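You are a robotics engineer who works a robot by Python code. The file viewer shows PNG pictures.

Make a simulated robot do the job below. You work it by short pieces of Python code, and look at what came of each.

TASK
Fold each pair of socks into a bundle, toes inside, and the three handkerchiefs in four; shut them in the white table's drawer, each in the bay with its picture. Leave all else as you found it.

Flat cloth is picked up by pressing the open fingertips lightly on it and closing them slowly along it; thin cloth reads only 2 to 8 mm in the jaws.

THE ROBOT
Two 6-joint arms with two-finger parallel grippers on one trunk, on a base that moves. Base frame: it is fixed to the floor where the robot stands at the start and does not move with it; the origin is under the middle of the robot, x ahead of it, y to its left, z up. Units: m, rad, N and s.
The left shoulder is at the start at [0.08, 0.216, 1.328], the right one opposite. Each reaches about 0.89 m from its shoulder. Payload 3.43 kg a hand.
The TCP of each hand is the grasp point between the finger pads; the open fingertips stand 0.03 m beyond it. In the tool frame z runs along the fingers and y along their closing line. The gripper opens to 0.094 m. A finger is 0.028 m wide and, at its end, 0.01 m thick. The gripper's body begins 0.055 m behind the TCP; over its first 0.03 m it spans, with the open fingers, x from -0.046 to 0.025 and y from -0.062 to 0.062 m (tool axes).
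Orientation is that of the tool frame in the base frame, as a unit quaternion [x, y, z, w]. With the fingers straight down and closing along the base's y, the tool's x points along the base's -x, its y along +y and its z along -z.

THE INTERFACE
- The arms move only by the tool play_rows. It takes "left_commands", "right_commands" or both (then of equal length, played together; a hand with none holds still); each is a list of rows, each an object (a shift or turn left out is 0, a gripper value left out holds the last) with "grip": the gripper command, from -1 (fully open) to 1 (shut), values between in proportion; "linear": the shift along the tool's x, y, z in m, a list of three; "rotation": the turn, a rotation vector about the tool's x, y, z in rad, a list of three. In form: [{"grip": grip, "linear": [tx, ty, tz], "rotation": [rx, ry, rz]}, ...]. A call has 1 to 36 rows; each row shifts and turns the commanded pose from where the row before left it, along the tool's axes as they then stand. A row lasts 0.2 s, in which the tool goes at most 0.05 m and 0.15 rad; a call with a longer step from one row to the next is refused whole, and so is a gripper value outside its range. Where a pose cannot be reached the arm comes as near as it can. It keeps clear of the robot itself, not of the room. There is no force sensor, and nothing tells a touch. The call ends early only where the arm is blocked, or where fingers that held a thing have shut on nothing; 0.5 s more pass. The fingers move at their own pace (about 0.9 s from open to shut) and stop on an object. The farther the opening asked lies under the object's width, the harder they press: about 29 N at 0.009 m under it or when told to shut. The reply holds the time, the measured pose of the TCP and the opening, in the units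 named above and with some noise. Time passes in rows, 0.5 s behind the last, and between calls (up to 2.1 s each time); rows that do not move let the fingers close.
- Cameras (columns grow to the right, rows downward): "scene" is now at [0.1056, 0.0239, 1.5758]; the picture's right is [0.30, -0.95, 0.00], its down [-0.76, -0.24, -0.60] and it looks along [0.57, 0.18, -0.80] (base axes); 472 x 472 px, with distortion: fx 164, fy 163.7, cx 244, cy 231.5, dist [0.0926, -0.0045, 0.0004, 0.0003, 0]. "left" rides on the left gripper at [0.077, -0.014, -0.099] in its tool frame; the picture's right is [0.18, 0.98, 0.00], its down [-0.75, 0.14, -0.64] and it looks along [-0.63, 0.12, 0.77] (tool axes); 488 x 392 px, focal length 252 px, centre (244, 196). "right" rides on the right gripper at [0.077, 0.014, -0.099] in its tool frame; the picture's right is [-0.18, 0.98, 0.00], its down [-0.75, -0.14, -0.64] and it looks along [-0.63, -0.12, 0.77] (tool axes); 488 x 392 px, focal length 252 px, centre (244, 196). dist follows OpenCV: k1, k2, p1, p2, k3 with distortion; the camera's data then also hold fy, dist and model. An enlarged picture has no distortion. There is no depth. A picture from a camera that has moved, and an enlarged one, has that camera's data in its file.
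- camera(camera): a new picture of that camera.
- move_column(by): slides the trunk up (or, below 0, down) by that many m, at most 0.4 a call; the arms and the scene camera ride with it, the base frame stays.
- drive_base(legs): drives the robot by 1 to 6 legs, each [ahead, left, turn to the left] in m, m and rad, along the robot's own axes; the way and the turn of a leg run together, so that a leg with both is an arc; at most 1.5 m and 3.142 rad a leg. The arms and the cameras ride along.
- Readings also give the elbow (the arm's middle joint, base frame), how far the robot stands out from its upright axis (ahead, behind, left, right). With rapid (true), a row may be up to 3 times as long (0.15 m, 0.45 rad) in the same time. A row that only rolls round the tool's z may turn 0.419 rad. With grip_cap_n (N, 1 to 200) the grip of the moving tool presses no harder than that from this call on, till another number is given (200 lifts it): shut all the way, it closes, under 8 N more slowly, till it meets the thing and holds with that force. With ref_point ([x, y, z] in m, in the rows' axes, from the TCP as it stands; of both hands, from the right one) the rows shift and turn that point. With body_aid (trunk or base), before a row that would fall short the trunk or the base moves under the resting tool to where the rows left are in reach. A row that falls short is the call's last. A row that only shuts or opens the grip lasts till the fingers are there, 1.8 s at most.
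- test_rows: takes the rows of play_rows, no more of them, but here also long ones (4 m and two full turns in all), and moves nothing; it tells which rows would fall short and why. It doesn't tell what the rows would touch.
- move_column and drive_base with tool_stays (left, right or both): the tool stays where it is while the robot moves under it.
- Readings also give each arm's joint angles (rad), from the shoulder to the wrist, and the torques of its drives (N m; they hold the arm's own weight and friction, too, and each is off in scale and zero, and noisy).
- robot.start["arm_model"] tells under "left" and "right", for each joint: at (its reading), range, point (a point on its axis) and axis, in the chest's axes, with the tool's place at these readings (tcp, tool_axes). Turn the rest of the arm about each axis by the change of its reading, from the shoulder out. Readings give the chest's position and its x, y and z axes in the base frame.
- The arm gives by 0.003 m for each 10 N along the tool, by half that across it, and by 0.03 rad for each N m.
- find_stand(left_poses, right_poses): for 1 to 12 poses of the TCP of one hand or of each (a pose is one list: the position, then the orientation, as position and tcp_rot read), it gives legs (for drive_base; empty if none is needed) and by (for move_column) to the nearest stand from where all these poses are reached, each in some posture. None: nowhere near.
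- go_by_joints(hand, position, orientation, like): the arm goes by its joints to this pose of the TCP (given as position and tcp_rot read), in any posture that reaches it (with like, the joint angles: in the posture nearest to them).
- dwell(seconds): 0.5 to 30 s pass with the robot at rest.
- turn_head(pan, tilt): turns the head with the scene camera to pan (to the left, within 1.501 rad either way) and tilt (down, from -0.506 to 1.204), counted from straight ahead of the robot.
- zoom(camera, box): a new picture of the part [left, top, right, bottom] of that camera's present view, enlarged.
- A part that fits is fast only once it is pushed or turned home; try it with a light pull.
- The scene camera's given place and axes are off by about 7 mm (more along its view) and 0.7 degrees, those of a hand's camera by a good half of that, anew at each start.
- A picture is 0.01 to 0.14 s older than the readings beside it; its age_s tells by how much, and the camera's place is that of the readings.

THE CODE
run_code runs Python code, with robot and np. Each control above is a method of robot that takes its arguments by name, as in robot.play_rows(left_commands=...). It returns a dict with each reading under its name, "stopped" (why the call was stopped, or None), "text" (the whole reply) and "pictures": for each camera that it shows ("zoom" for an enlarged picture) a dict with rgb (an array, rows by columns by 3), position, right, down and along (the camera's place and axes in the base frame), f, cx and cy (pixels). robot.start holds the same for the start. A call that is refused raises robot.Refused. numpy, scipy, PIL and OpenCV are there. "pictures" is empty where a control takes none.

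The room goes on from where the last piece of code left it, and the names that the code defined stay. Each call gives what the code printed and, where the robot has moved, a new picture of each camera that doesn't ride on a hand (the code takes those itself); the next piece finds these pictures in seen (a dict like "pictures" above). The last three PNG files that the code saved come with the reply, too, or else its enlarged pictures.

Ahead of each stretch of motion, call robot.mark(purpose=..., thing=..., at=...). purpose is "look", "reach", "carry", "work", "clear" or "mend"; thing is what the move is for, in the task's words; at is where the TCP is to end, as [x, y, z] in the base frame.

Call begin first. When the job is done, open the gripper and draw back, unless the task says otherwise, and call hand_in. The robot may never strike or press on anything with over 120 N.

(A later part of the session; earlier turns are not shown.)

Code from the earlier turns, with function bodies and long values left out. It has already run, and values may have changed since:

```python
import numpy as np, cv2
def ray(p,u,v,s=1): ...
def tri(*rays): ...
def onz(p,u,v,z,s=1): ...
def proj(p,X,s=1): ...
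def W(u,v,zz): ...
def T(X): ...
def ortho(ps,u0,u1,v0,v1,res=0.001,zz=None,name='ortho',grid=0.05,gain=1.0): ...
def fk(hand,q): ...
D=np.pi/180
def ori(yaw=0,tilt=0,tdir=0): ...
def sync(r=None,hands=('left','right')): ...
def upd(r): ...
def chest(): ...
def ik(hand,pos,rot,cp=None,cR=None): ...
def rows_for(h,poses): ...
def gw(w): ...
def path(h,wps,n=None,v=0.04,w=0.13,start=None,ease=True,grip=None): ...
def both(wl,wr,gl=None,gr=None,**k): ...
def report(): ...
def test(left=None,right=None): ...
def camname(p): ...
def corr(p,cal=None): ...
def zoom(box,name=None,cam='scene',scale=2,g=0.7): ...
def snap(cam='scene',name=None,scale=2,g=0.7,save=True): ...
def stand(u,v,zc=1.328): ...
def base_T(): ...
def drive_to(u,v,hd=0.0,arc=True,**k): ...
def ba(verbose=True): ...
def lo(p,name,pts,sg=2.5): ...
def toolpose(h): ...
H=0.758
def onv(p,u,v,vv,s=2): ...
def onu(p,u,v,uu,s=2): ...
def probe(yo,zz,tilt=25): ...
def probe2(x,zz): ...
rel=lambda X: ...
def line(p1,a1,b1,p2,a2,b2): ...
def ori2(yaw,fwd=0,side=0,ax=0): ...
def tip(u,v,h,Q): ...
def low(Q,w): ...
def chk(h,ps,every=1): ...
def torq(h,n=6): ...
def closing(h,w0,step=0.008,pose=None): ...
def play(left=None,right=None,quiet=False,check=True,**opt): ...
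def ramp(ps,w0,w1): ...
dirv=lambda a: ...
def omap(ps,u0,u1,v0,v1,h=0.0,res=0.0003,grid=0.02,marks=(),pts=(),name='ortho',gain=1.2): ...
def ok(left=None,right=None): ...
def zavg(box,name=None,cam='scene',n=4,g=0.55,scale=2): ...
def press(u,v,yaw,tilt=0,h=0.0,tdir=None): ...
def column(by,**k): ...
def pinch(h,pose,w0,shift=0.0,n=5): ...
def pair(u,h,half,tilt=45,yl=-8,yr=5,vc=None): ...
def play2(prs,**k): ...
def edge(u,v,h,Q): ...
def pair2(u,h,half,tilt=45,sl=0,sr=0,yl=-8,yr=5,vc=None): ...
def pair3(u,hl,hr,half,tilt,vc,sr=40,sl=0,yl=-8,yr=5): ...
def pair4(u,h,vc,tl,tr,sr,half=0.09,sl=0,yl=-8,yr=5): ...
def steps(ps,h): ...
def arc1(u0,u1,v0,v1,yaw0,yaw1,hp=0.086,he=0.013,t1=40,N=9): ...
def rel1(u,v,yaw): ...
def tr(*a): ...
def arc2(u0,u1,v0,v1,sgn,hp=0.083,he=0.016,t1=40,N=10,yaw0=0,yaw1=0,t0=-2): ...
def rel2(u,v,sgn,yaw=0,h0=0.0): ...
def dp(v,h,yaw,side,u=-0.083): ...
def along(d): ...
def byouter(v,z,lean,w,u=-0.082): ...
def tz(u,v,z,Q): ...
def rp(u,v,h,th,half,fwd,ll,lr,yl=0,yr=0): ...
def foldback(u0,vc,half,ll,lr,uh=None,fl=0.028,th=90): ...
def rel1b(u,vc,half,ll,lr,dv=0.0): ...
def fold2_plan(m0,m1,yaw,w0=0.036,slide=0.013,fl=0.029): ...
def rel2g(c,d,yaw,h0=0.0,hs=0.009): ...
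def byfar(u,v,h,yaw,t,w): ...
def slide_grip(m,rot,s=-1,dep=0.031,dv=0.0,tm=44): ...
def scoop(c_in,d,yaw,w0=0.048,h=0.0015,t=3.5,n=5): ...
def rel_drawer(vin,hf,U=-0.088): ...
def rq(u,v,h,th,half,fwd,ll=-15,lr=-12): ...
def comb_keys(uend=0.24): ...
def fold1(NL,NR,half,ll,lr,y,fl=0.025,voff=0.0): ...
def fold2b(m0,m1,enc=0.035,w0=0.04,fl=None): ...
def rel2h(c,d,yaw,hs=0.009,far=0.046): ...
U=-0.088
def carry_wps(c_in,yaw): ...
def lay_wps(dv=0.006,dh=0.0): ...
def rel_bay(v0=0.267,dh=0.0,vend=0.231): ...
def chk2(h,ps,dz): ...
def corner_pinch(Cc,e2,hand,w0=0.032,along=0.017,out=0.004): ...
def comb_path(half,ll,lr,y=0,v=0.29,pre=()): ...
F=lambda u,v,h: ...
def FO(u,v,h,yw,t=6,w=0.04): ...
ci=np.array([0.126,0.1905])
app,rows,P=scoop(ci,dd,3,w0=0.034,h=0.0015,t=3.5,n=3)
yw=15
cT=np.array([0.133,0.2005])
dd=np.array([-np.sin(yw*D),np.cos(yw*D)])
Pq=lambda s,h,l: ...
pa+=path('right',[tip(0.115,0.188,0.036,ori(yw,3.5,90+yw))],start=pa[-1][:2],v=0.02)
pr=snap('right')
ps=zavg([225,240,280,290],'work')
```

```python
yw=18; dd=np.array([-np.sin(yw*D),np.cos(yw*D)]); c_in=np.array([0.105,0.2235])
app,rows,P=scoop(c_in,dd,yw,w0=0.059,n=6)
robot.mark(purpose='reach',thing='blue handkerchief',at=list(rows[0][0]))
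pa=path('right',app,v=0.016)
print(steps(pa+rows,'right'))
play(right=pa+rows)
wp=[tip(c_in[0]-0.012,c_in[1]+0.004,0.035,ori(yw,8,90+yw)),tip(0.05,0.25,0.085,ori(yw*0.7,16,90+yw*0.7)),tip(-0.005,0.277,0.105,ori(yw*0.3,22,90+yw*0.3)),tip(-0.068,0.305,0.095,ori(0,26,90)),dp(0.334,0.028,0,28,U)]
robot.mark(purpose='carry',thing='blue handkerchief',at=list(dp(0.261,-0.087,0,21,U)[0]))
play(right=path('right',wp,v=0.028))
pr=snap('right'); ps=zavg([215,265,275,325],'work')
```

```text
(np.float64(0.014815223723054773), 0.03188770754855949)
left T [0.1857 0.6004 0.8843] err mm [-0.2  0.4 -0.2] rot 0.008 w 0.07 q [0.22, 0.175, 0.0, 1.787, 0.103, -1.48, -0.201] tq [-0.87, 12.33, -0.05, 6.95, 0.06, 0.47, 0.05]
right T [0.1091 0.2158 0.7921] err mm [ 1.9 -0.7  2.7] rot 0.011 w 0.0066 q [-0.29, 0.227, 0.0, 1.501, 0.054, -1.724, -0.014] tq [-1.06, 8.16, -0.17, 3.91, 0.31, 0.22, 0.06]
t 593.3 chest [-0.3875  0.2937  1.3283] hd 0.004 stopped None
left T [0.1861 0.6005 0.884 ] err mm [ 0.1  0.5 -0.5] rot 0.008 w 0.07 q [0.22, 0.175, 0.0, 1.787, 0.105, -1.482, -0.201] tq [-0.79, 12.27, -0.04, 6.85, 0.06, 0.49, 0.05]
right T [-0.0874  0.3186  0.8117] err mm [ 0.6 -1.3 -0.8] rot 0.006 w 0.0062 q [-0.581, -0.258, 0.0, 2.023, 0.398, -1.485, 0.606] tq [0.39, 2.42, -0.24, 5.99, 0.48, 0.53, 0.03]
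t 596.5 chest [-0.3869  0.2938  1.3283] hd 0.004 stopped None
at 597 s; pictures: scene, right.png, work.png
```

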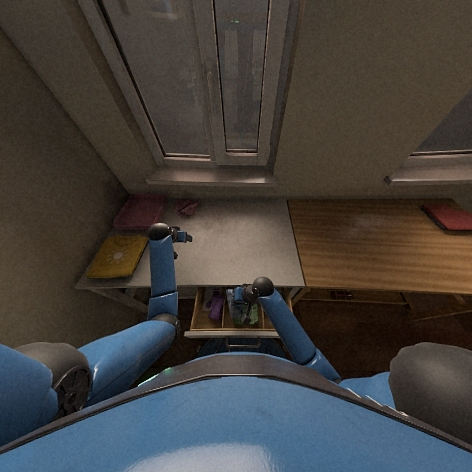

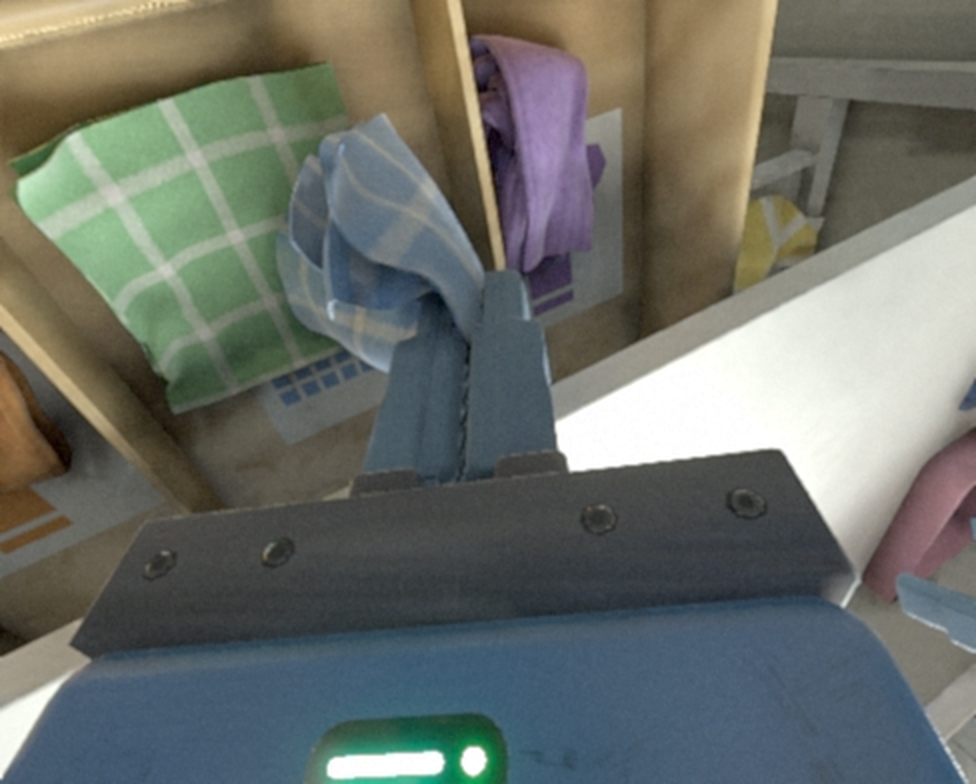

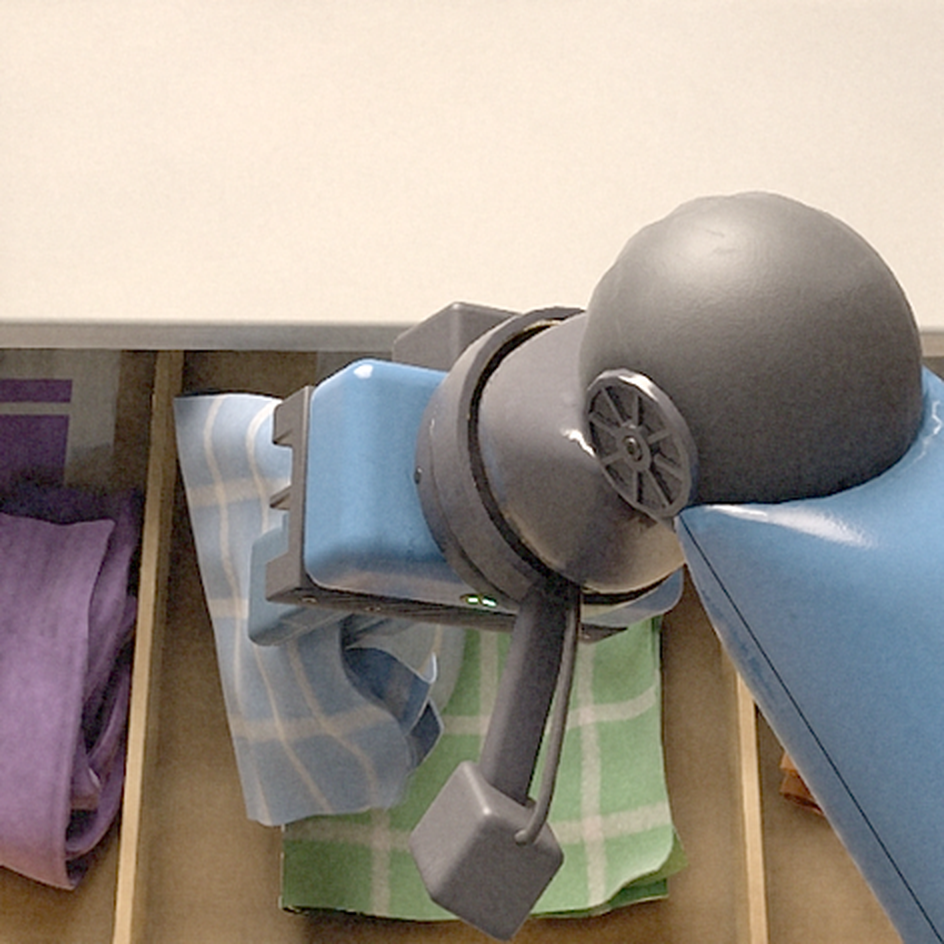

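```python
zr=zavg([120,40,290,200],'zr','right',n=3,g=0.8)
pz=zavg([222,288,250,320],'zb',n=6,g=0.7)
print('spine near',tr((pr,385,115),(ps,255,818)))
for h in (-0.04,-0.05,-0.06): print(h,T(onz(ps,255,818,H+h,2)),T(onz(ps,175,397,H+h,2)))
```

```text
spine near (array([-0.131,  0.345,  0.699]), 0.0002)
-0.04 [-0.1343  0.3435  0.718 ] [-0.012   0.3757  0.718 ]
-0.05 [-0.1327  0.3441  0.708 ] [-0.0089  0.3767  0.708 ]
-0.06 [-0.1311  0.3448  0.698 ] [-0.0058  0.3777  0.698 ]
at 599 s; pictures: zr.png, zb.png
```

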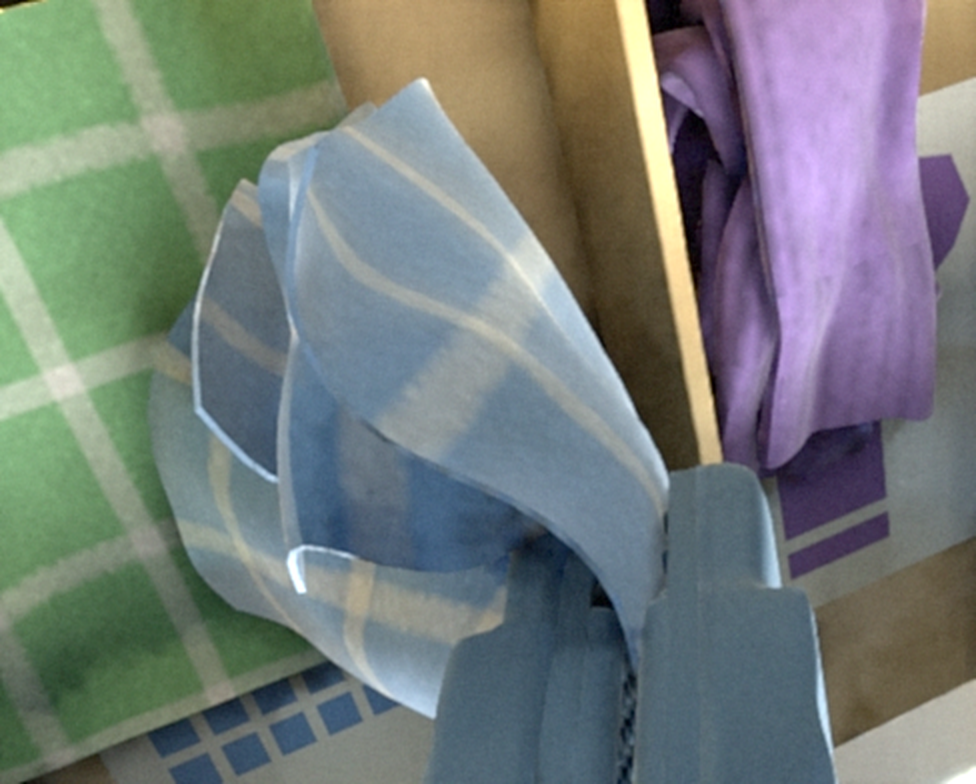

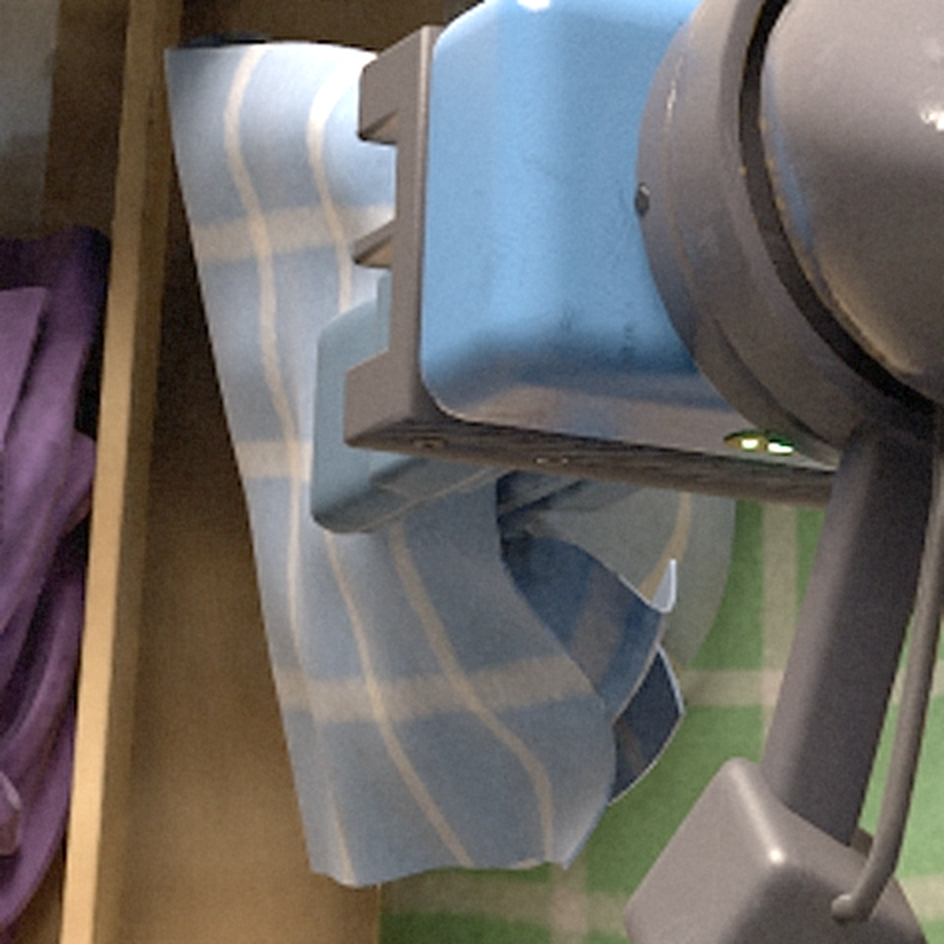

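```python
for nm,a,b in (('L3 corner',(303,590),(673,562)),('L2a',(200,410),(683,712)),('L2b',(275,480),(662,648)),('L4 corner',(292,320),(567,866)),('L4 corner b',(300,150),(567,866)),('L4 s1 edge',(400,435),(595,680)),('L1 x',(355,605),(655,585)),('L1 x2',(240,555),(655,585)),('spine',(422,80),(312,868))):
    print(nm,tr((zr,*a),(pz,*b)))
def epi(p1,x,y,p2,hs):
    out=[]
    for h in hs:
        X=onz(p1,x,y,H+h,2); v=X-p2['position']; 
        out.append((h,T(X).round(3)[:2].tolist(),(round(2*(p2['cx']+p2['f']*(v@p2['right'])/(v@p2['along']))),round(2*(p2['cy']+p2['f']*(v@p2['down'])/(v@p2['along']))))))
    return out
for nm,a in (('L1 corner',(160,350)),('L1 s1s1',(215,455)),('L1 s',(178,520)),('L1 x',(355,605)),('L1 x2',(240,555)),('L1 far',(430,712))):
    print(nm); [print('  ',o) for o in epi(zr,*a,pz,(0.02,0.0,-0.02,-0.04,-0.06,-0.08))]
```

```text
L3 corner (array([-0.105,  0.292,  0.788]), 0.0005)
L2a (array([-0.124,  0.29 ,  0.781]), 0.0005)
L2b (array([-0.117,  0.294,  0.786]), 0.0008)
L4 corner (array([-0.148,  0.3  ,  0.832]), 0.0061)
L4 corner b (array([-0.146,  0.305,  0.798]), 0.0002)
L4 s1 edge (array([-0.126,  0.303,  0.81 ]), 0.0009)
L1 x (array([-0.113,  0.294,  0.809]), 0.0005)
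L1 x2 (array([-0.105,  0.291,  0.773]), 0.0028)
spine (array([-0.13 ,  0.347,  0.687]), 0.0006)
L1 corner
   (0.02, [-0.13, 0.29], (683, 761))
   (0.0, [-0.124, 0.29], (679, 745))
   (-0.02, [-0.118, 0.291], (675, 731))
   (-0.04, [-0.113, 0.291], (671, 717))
   (-0.06, [-0.107, 0.292], (668, 704))
   (-0.08, [-0.102, 0.293], (664, 692))
L1 s1s1
   (0.02, [-0.118, 0.29], (679, 674))
   (0.0, [-0.111, 0.291], (675, 648))
   (-0.02, [-0.104, 0.292], (671, 624))
   (-0.04, [-0.096, 0.292], (667, 601))
   (-0.06, [-0.089, 0.293], (663, 579))
   (-0.08, [-0.081, 0.294], (659, 559))
L1 s
   (0.02, [-0.113, 0.284], (722, 636))
   (0.0, [-0.105, 0.284], (723, 606))
   (-0.02, [-0.097, 0.284], (724, 578))
   (-0.04, [-0.089, 0.283], (724, 551))
   (-0.06, [-0.081, 0.283], (725, 526))
   (-0.08, [-0.073, 0.283], (726, 502))
L1 x
   (0.02, [-0.096, 0.298], (631, 511))
   (0.0, [-0.086, 0.299], (621, 467))
   (-0.02, [-0.075, 0.301], (611, 425))
   (-0.04, [-0.064, 0.303], (602, 385))
   (-0.06, [-0.054, 0.305], (593, 348))
   (-0.08, [-0.043, 0.307], (585, 312))
L1 x2
   (0.02, [-0.107, 0.288], (694, 591))
   (0.0, [-0.098, 0.289], (691, 556))
   (-0.02, [-0.089, 0.289], (688, 522))
   (-0.04, [-0.08, 0.289], (686, 491))
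   (-0.06, [-0.071, 0.29], (684, 461))
   (-0.08, [-0.062, 0.29], (682, 433))
L1 far
   (0.02, [-0.079, 0.301], (609, 384))
   (0.0, [-0.065, 0.303], (596, 325))
   (-0.02, [-0.052, 0.306], (584, 270))
   (-0.04, [-0.039, 0.308], (573, 217))
   (-0.06, [-0.025, 0.31], (563, 168))
   (-0.08, [-0.012, 0.313], (553, 122))
at 599 s; pictures: none, as the robot has not moved
```

```python
Ub=-0.096; yb=-7
lw=[dp(v,h,yb,l,Ub) for v,h,l in ((0.331,0.002,28),(0.318,-0.018,28),(0.297,-0.038,27),(0.275,-0.063,24),(0.263,-0.08,20),(0.26,-0.086,18))]
play(right=path('right',lw,v=0.02))
pr=snap('right'); ps=zavg([215,275,270,330],'work')
```

```text
left T [0.1861 0.6005 0.8841] err mm [ 0.1  0.5 -0.4] rot 0.008 w 0.07 q [0.22, 0.175, 0.0, 1.787, 0.103, -1.482, -0.201] tq [-0.82, 12.4, -0.07, 6.84, 0.07, 0.51, 0.05]
right T [-0.0961  0.2494  0.7007] err mm [ 1.  -1.4  0.2] rot 0.007 w 0.0062 q [-0.489, -0.328, 0.0, 1.77, 0.264, -1.262, 0.553] tq [0.3, 0.69, -0.16, 5.56, 0.23, 0.28, -0.02]
t 601.1 chest [-0.3869  0.2938  1.3283] hd 0.004 stopped None
at 601 s; pictures: scene, right.png, work.png
```

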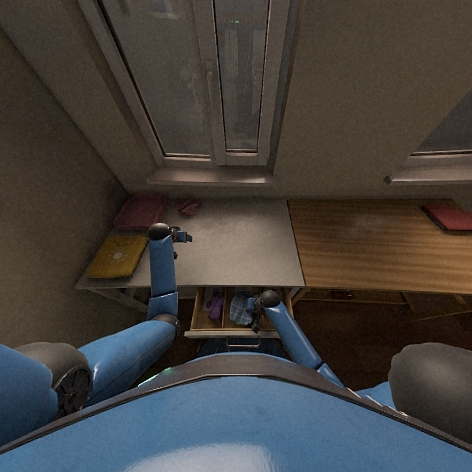

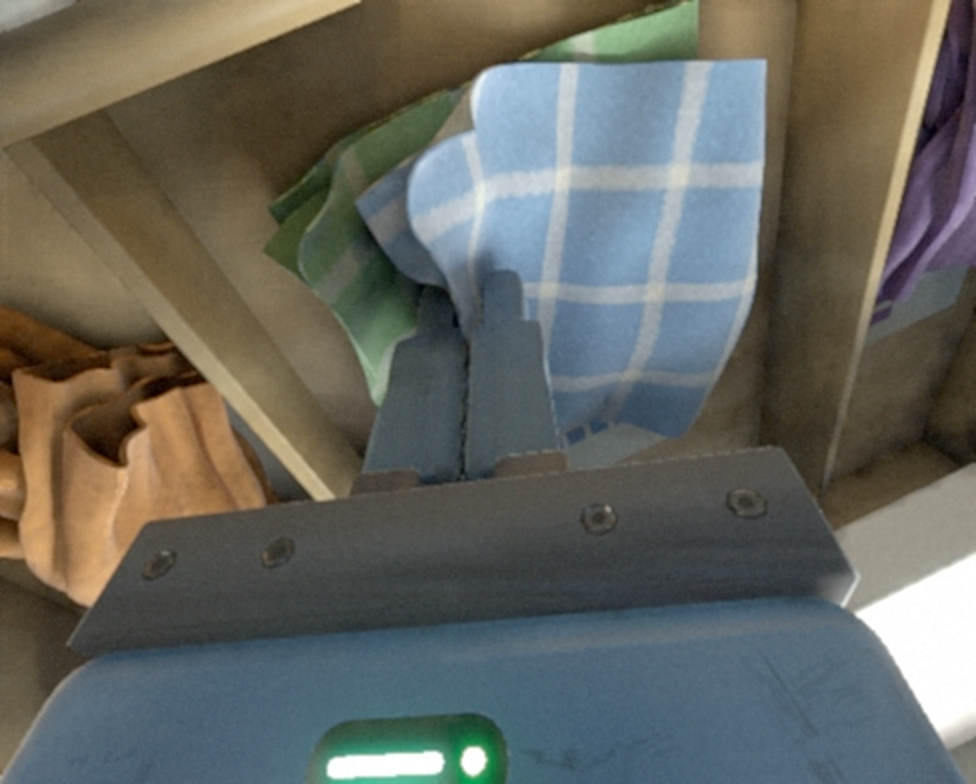

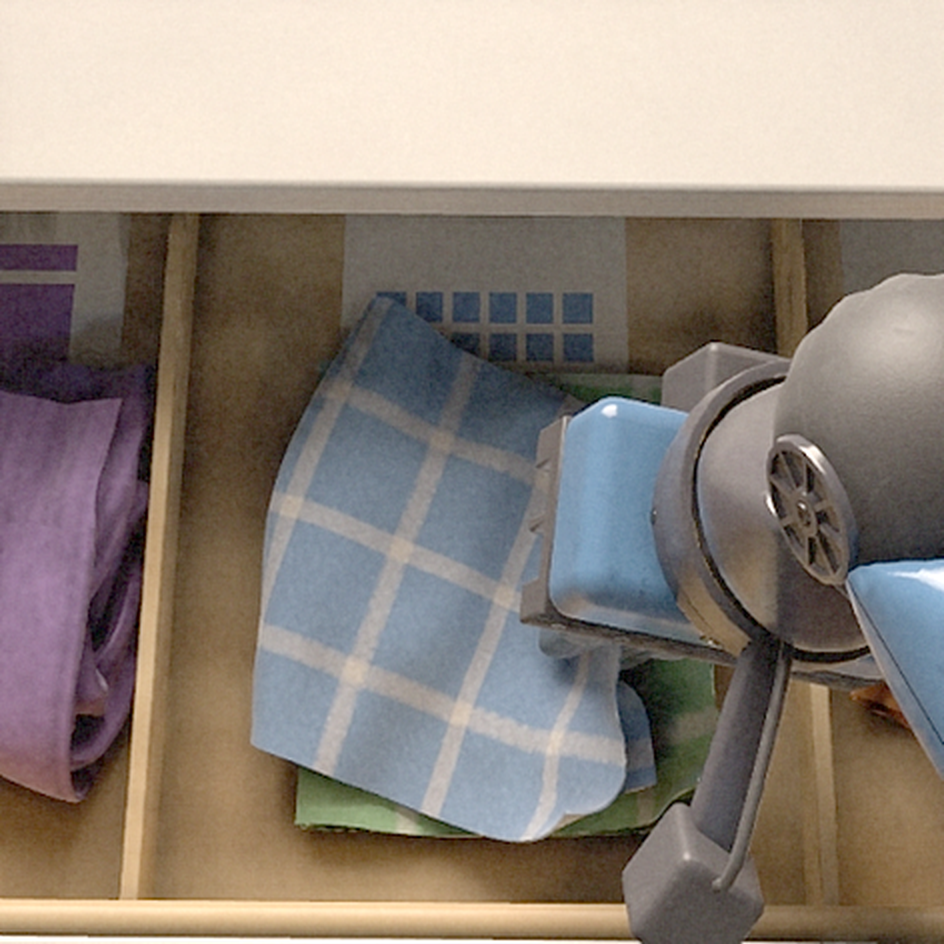

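```python
zr=zavg([140,10,400,225],'zr','right',n=3,g=0.8)
pz=zavg([226,288,262,326],'zb',n=6,g=0.7)
print('spine near',tr((pr,765,60),(ps,252,745)),'far',tr((pr,680,436),(ps,378,295)),'low corner',tr((pr,358,203),(ps,655,783)))
print('x',tr((pr,562,180),(ps,461,716)),tr((pr,680,175),(ps,354,671)),tr((pr,660,293),(ps,399,551)),tr((pr,477,186),(ps,553,745)))
```

```text
spine near (array([-0.131,  0.353,  0.671]), 0.0002) far (array([-0.007,  0.32 ,  0.676]), 0.0018) low corner (array([-0.142,  0.24 ,  0.682]), 0.0001)
x (array([-0.122,  0.294,  0.666]), 0.0008) (array([-0.113,  0.325,  0.674]), 0.0003) (array([-0.082,  0.313,  0.68 ]), 0.0003) (array([-0.132,  0.268,  0.673]), 0.0003)
at 601 s; pictures: zr.png, zb.png
```

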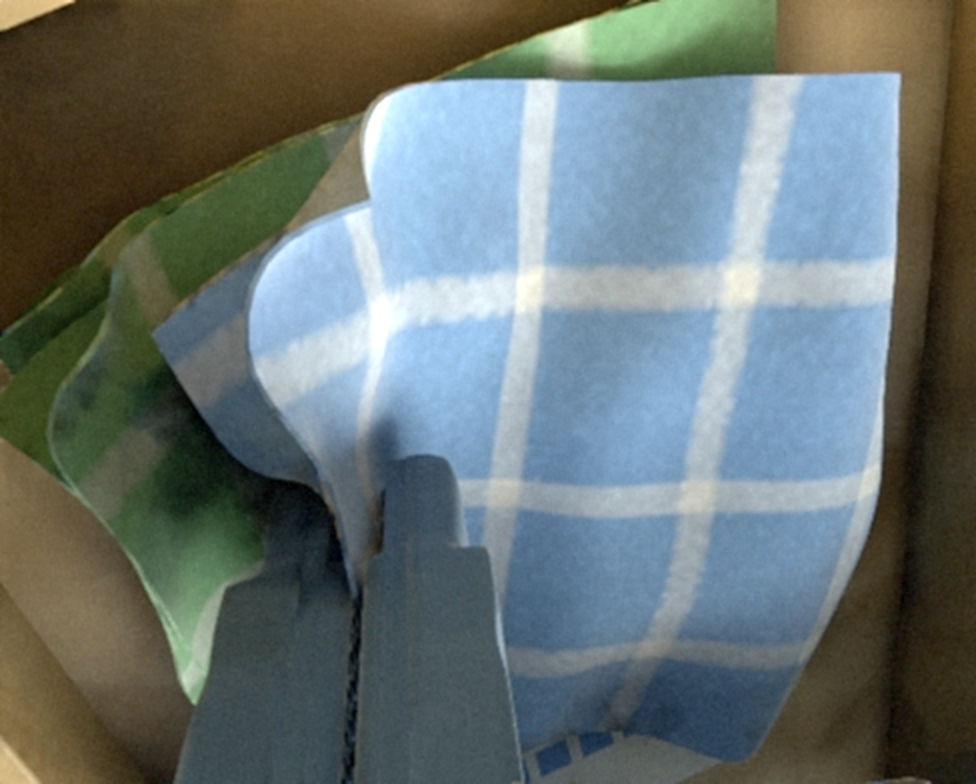

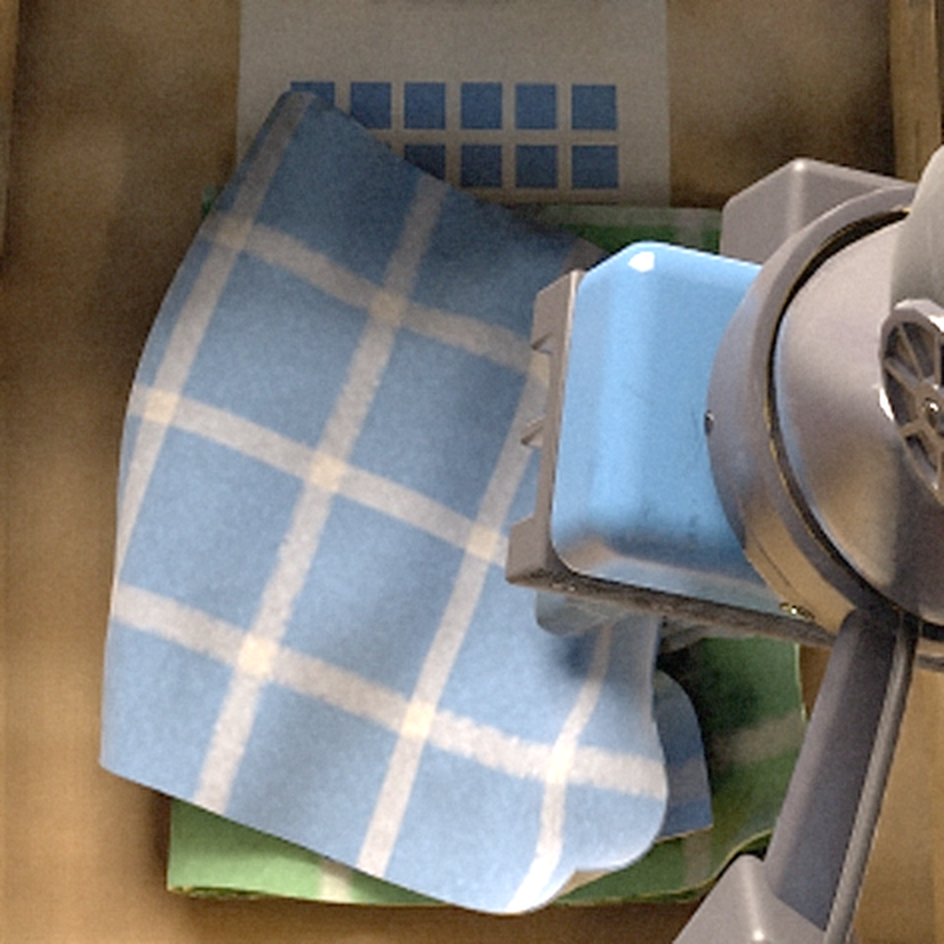

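```python
print('green corner',tr((pr,697,2),(ps,296,825)),'green stripe end',tr((zr,565,24),(pz,333,898)),'green NR',tr((pr,270,208),(ps,712,790)))
for nm,a,b in (('s4/s2',(872,480),(158,405)),('s3/s2',(697,497),(325,470)),('s3/s3',(657,650),(387,310)),('s2/s2',(505,492),(485,545)),('s3/s1',(740,285),(256,657)),('s2/s1',(528,290),(418,722)),('s3 edge',(775,77),(210,808)),('s2 edge',(541,82),(371,873)),('s3 far',(622,728),(432,180))):
    print(nm,tr((zr,*a),(pz,*b)))
```

```text
green corner (array([-0.149,  0.341,  0.66 ]), 0.0011) green stripe end (array([-0.151,  0.31 ,  0.657]), 0.0002) green NR (array([-0.143,  0.222,  0.668]), 0.0022)
s4/s2 (array([-0.07 ,  0.345,  0.68 ]), 0.0003)
s3/s2 (array([-0.081,  0.312,  0.677]), 0.0003)
s3/s3 (array([-0.051,  0.301,  0.678]), 0.0004)
s2/s2 (array([-0.093,  0.281,  0.67 ]), 0.0001)
s3/s1 (array([-0.113,  0.325,  0.674]), 0.0007)
s2/s1 (array([-0.123,  0.294,  0.667]), 0.0007)
s3 edge (array([-0.138,  0.333,  0.672]), 0.0005)
s2 edge (array([-0.148,  0.302,  0.663]), 0.0007)
s3 far (array([-0.025,  0.293,  0.67 ]), 0.0008)
at 601 s; pictures: none, as the robot has not moved
```

```python
robot.mark(purpose='mend',thing='blue handkerchief',at=list(dp(0.30,0.075,0,10,-0.085)[0]))
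lw=[dp(0.268,-0.065,-6,17,-0.096),dp(0.29,-0.025,-4,15,-0.093),dp(0.305,0.02,-2,12,-0.09),dp(0.30,0.075,0,10,-0.085)]
pa=path('right',lw,v=0.025); print(ok(right=pa))
play(right=pa)
pr=snap('right'); zr=zavg([100,20,320,200],'zr','right',n=3,g=0.8); ps=zavg([215,270,270,330],'work')
```

```text
(True, 'every row is in reach')
left T [0.1861 0.6005 0.884 ] err mm [ 0.2  0.5 -0.5] rot 0.008 w 0.07 q [0.22, 0.175, 0.0, 1.787, 0.105, -1.48, -0.201] tq [-0.84, 12.33, -0.05, 6.96, 0.05, 0.48, 0.06]
right T [-0.0843  0.294   0.8628] err mm [ 0.7 -0.8  0.3] rot 0.007 w 0.0062 q [-0.681, -0.154, 0.0, 2.161, 0.136, -1.887, 0.737] tq [0.06, 4.43, 0.06, 5.14, 0.23, 0.19, -0.02]
t 603.1 chest [-0.3869  0.2939  1.3283] hd 0.004 stopped None
at 605 s; pictures: scene, right.png, zr.png, work.png
```

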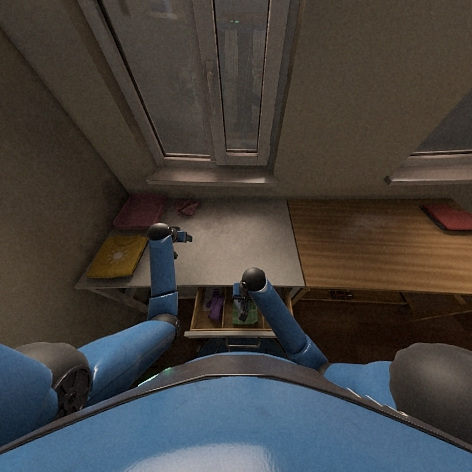

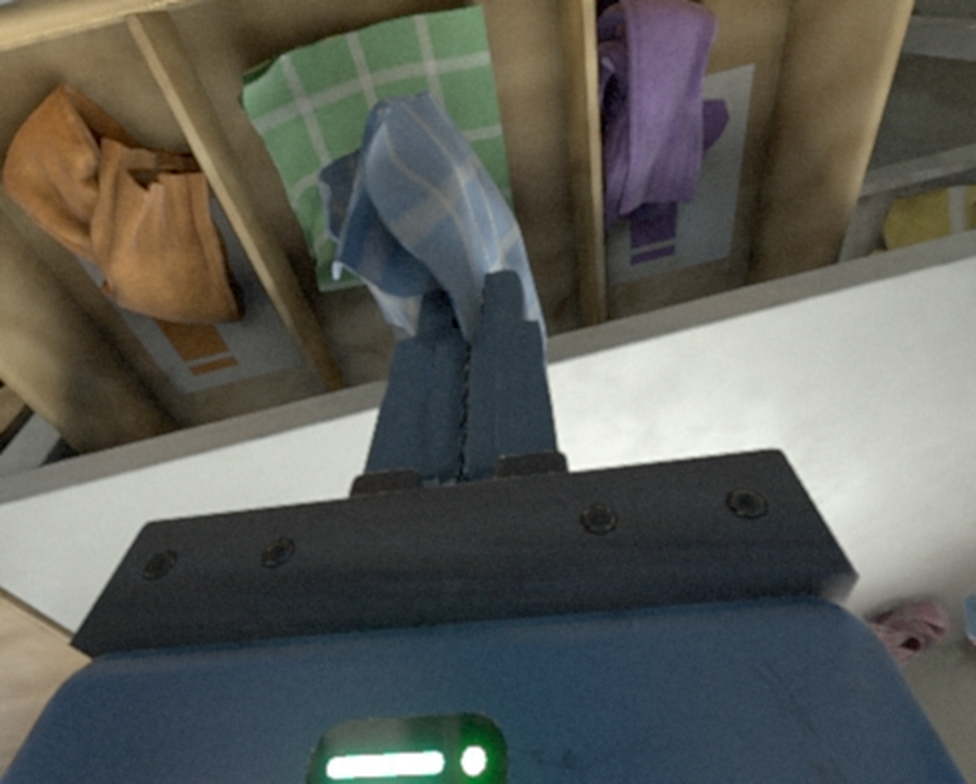

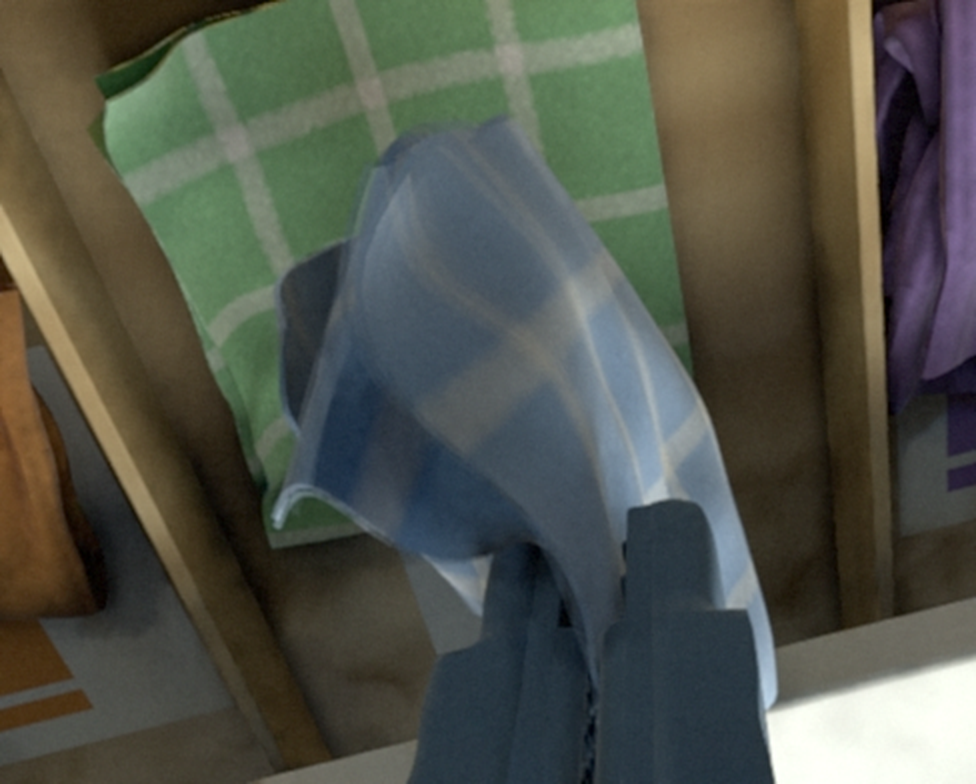

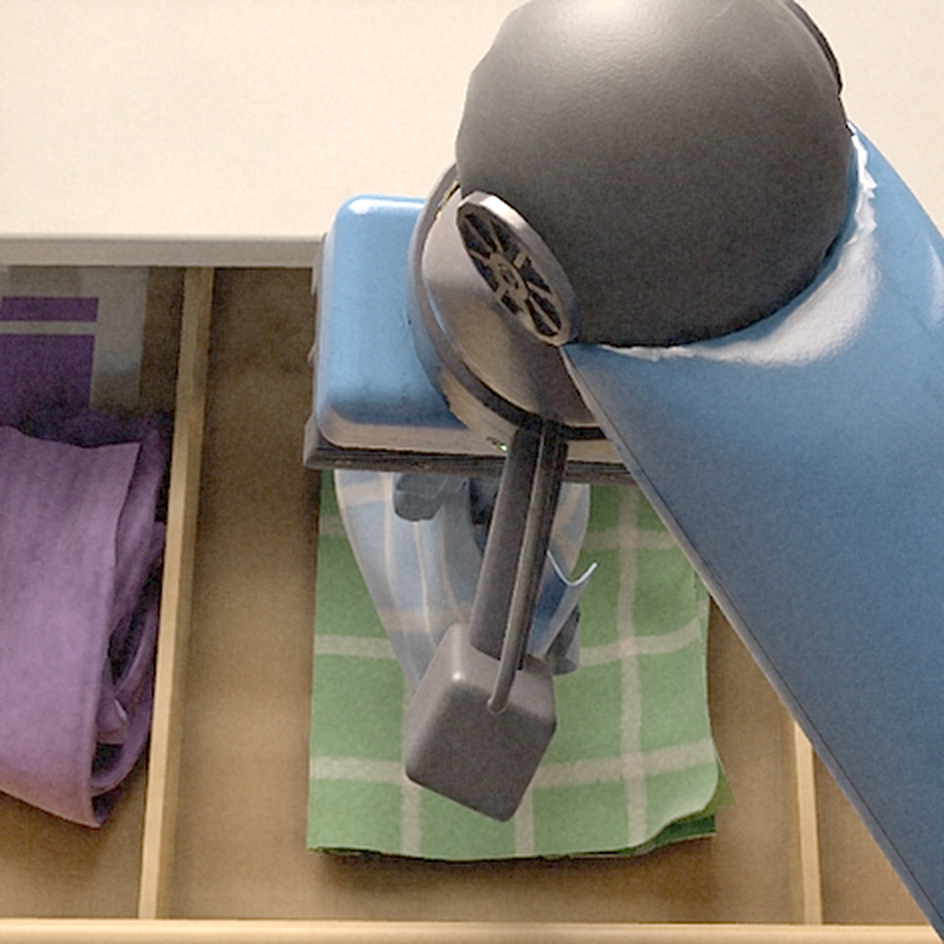

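```python
E=tip(0.16,0.29,0.245,ori(-90,22,0))
robot.mark(purpose='mend',thing='blue handkerchief',at=list(E[0]))
column(0.082)
pa=path('right',[tip(-0.04,0.295,0.21,ori(-20,26,10)),tip(0.05,0.29,0.24,ori(-55,27,0)),E],v=0.035,w=0.14); print(ok(right=pa))
play(right=pa)
upd(robot.dwell(seconds=1.0))
pr=snap('right'); ps=zavg([215,205,275,265],'work',n=3,g=0.6)
```

```text
left T [0.186  0.6007 0.9654] err mm [ 0.1  0.7 -1.1] rot 0.008 w 0.07 q [0.22, 0.175, 0.0, 1.785, 0.105, -1.48, -0.201] tq [-0.89, 12.82, -0.05, 7.12, 0.01, 0.4, 0.1]
right T [-0.0842  0.2933  0.9436] err mm [ 0.8 -1.4 -0.9] rot 0.005 w 0.0062 q [-0.679, -0.155, 0.0, 2.159, 0.136, -1.887, 0.735] tq [-0.64, 4.37, 0.07, 5.39, 0.15, 0.17, 0.07]
t 606.2 chest [-0.3869  0.2937  1.4099] hd 0.004 stopped None
(True, 'every row is in reach')
left T [0.1858 0.6005 0.966 ] err mm [-0.1  0.5 -0.5] rot 0.008 w 0.07 q [0.22, 0.175, 0.0, 1.787, 0.105, -1.482, -0.201] tq [-0.81, 12.55, -0.1, 6.85, 0.06, 0.47, 0.05]
right T [0.1493 0.2896 1.0314] err mm [ 0.6 -0.4  0.6] rot 0.006 w 0.0062 q [-0.506, 0.316, 0.0, 1.84, -0.192, -1.808, 2.002] tq [-0.36, 11.32, 0.02, 5.64, -0.28, 0.7, 0.0]
t 609.7 chest [-0.3872  0.2937  1.41  ] hd 0.004 stopped None
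at 611 s; pictures: scene, right.png, work.png
```

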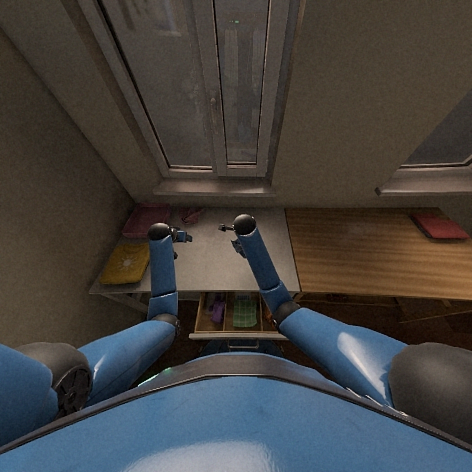

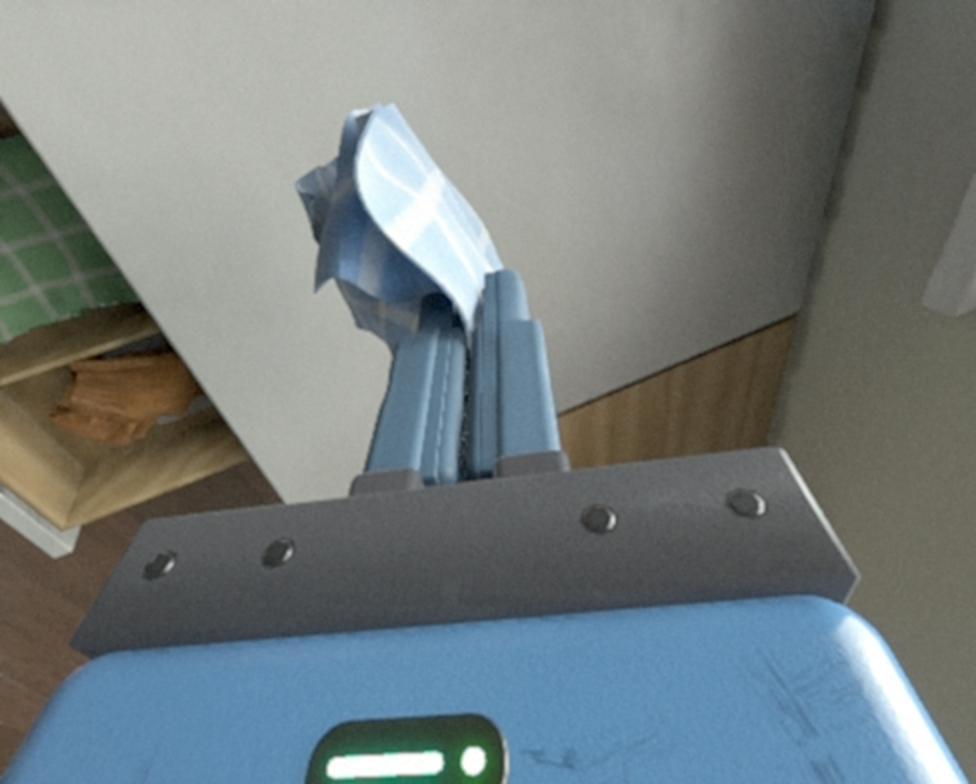

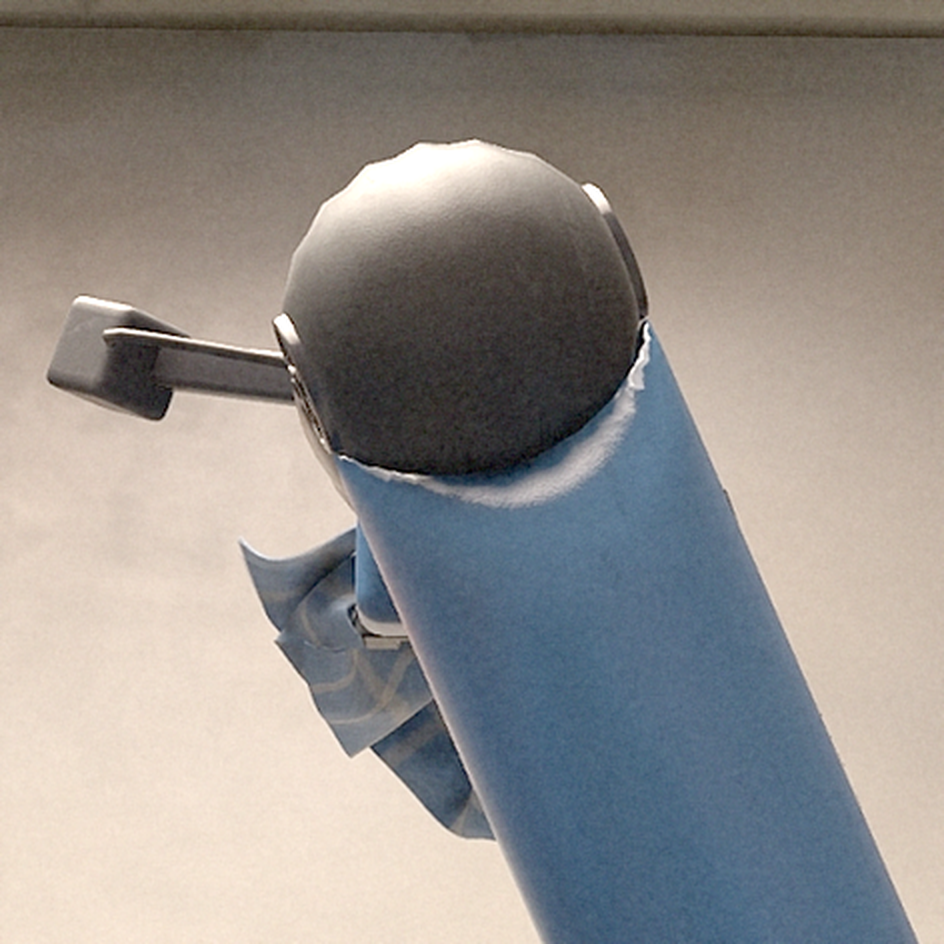

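```python
pz=zavg([226,235,250,261],'zb',n=6,g=0.6)
zr=zavg([125,35,275,185],'zr','right',n=2,g=0.9)
pl=snap('left')
```

```text
at 612 s; pictures: zb.png, zr.png, left.png
```

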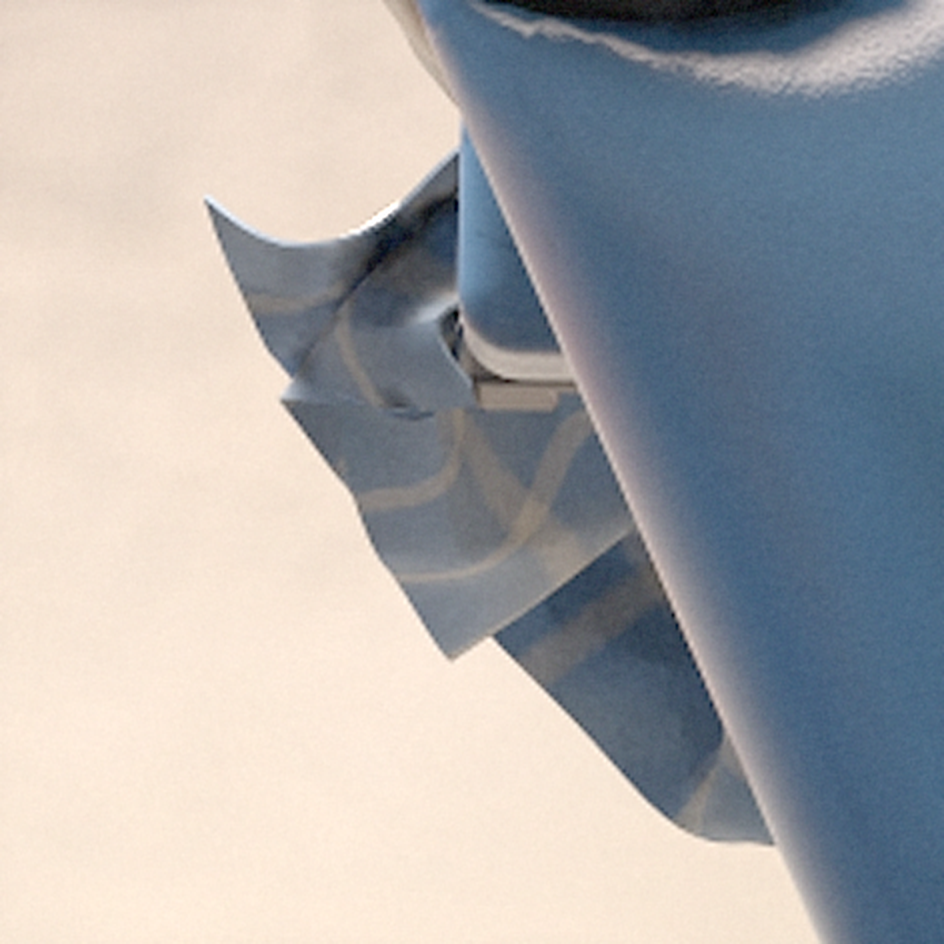

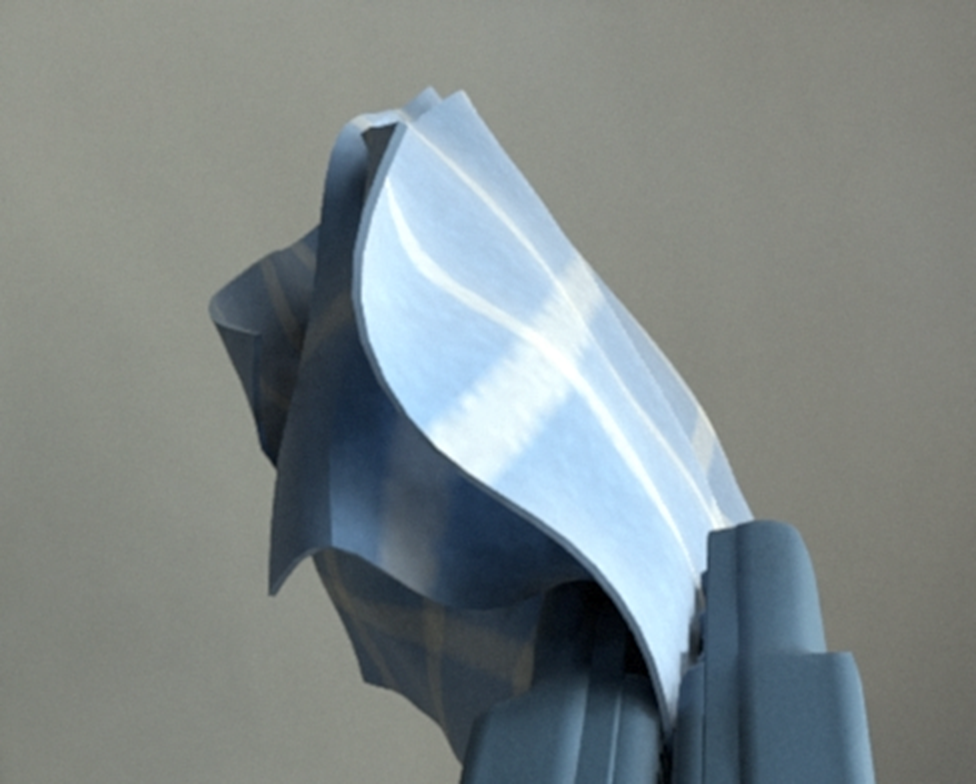

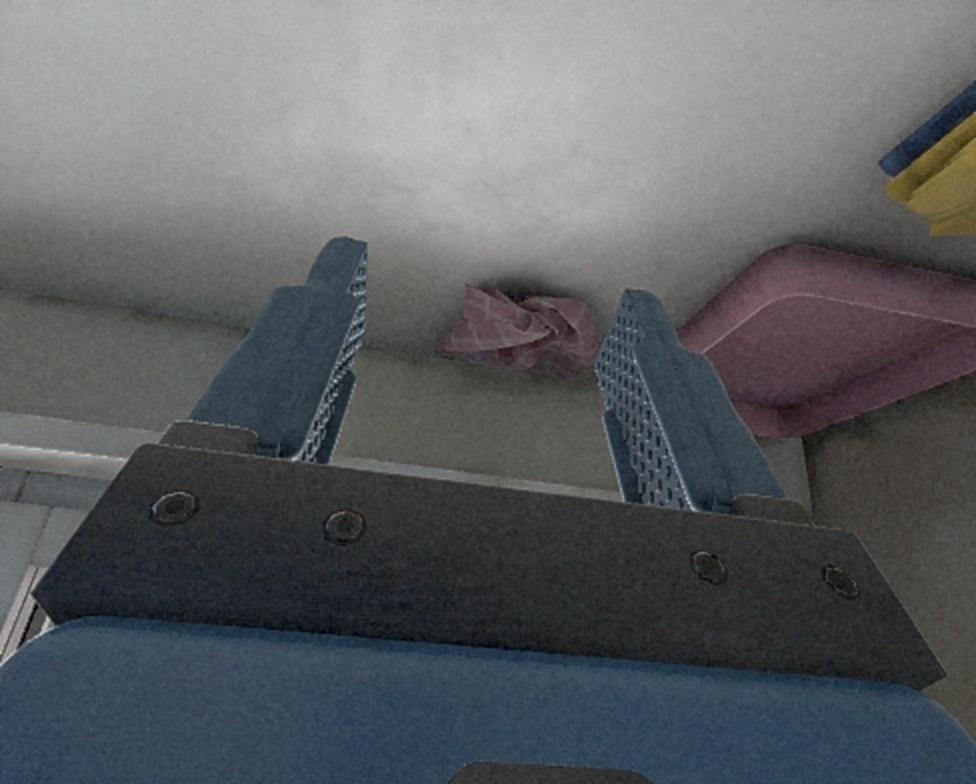

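```python
uL=0.168
LP=lambda v,h,l,fw=0: tip(uL,v,h,ori2(0,fw,-l,0))
robot.mark(purpose='mend',thing='blue handkerchief',at=list(LP(0.295,0.015,20)[0]))
column(-0.082)
wp=[tip(0.165,0.23,0.162,ori(-50,16,0)),LP(0.165,0.145,0,6),LP(0.172,0.115,3,3),LP(0.192,0.088,8),LP(0.228,0.062,14),LP(0.268,0.036,18),LP(0.293,0.015,20)]
pa=path('right',wp,v=0.024,w=0.14); print(len(pa),ok(right=pa))
play(right=pa)
pr=snap('right'); ps=zavg([220,225,285,285],'work')
```

```text
left T [0.1857 0.6009 0.8847] err mm [-0.2  0.9  0.2] rot 0.008 w 0.07 q [0.22, 0.175, 0.0, 1.791, 0.105, -1.484, -0.201] tq [-0.84, 11.89, -0.03, 6.65, 0.06, 0.57, 0.03]
right T [0.1489 0.29   0.9497] err mm [ 0.2 -0.   0.9] rot 0.007 w 0.0062 q [-0.508, 0.314, 0.0, 1.841, -0.194, -1.808, 2.0] tq [0.07, 11.26, -0.14, 5.23, -0.26, 0.65, 0.09]
t 613.6 chest [-0.3869  0.2938  1.3281] hd 0.004 stopped None
21 (True, 'every row is in reach')
left T [0.1856 0.6008 0.8841] err mm [-0.3  0.8 -0.4] rot 0.008 w 0.07 q [0.22, 0.175, 0.0, 1.789, 0.105, -1.482, -0.201] tq [-0.68, 12.43, -0.13, 6.79, 0.1, 0.48, 0.04]
right T [0.1693 0.3028 0.8019] err mm [ 1.3 -0.5  0.7] rot 0.006 w 0.0062 q [-0.552, 0.639, 0.0, 0.845, -0.298, -1.669, 0.559] tq [0.04, 15.99, -0.09, 4.83, -0.25, -0.01, 0.04]
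t 618.3 chest [-0.3868  0.2938  1.3281] hd 0.004 stopped None
at 618 s; pictures: scene, right.png, work.png
```

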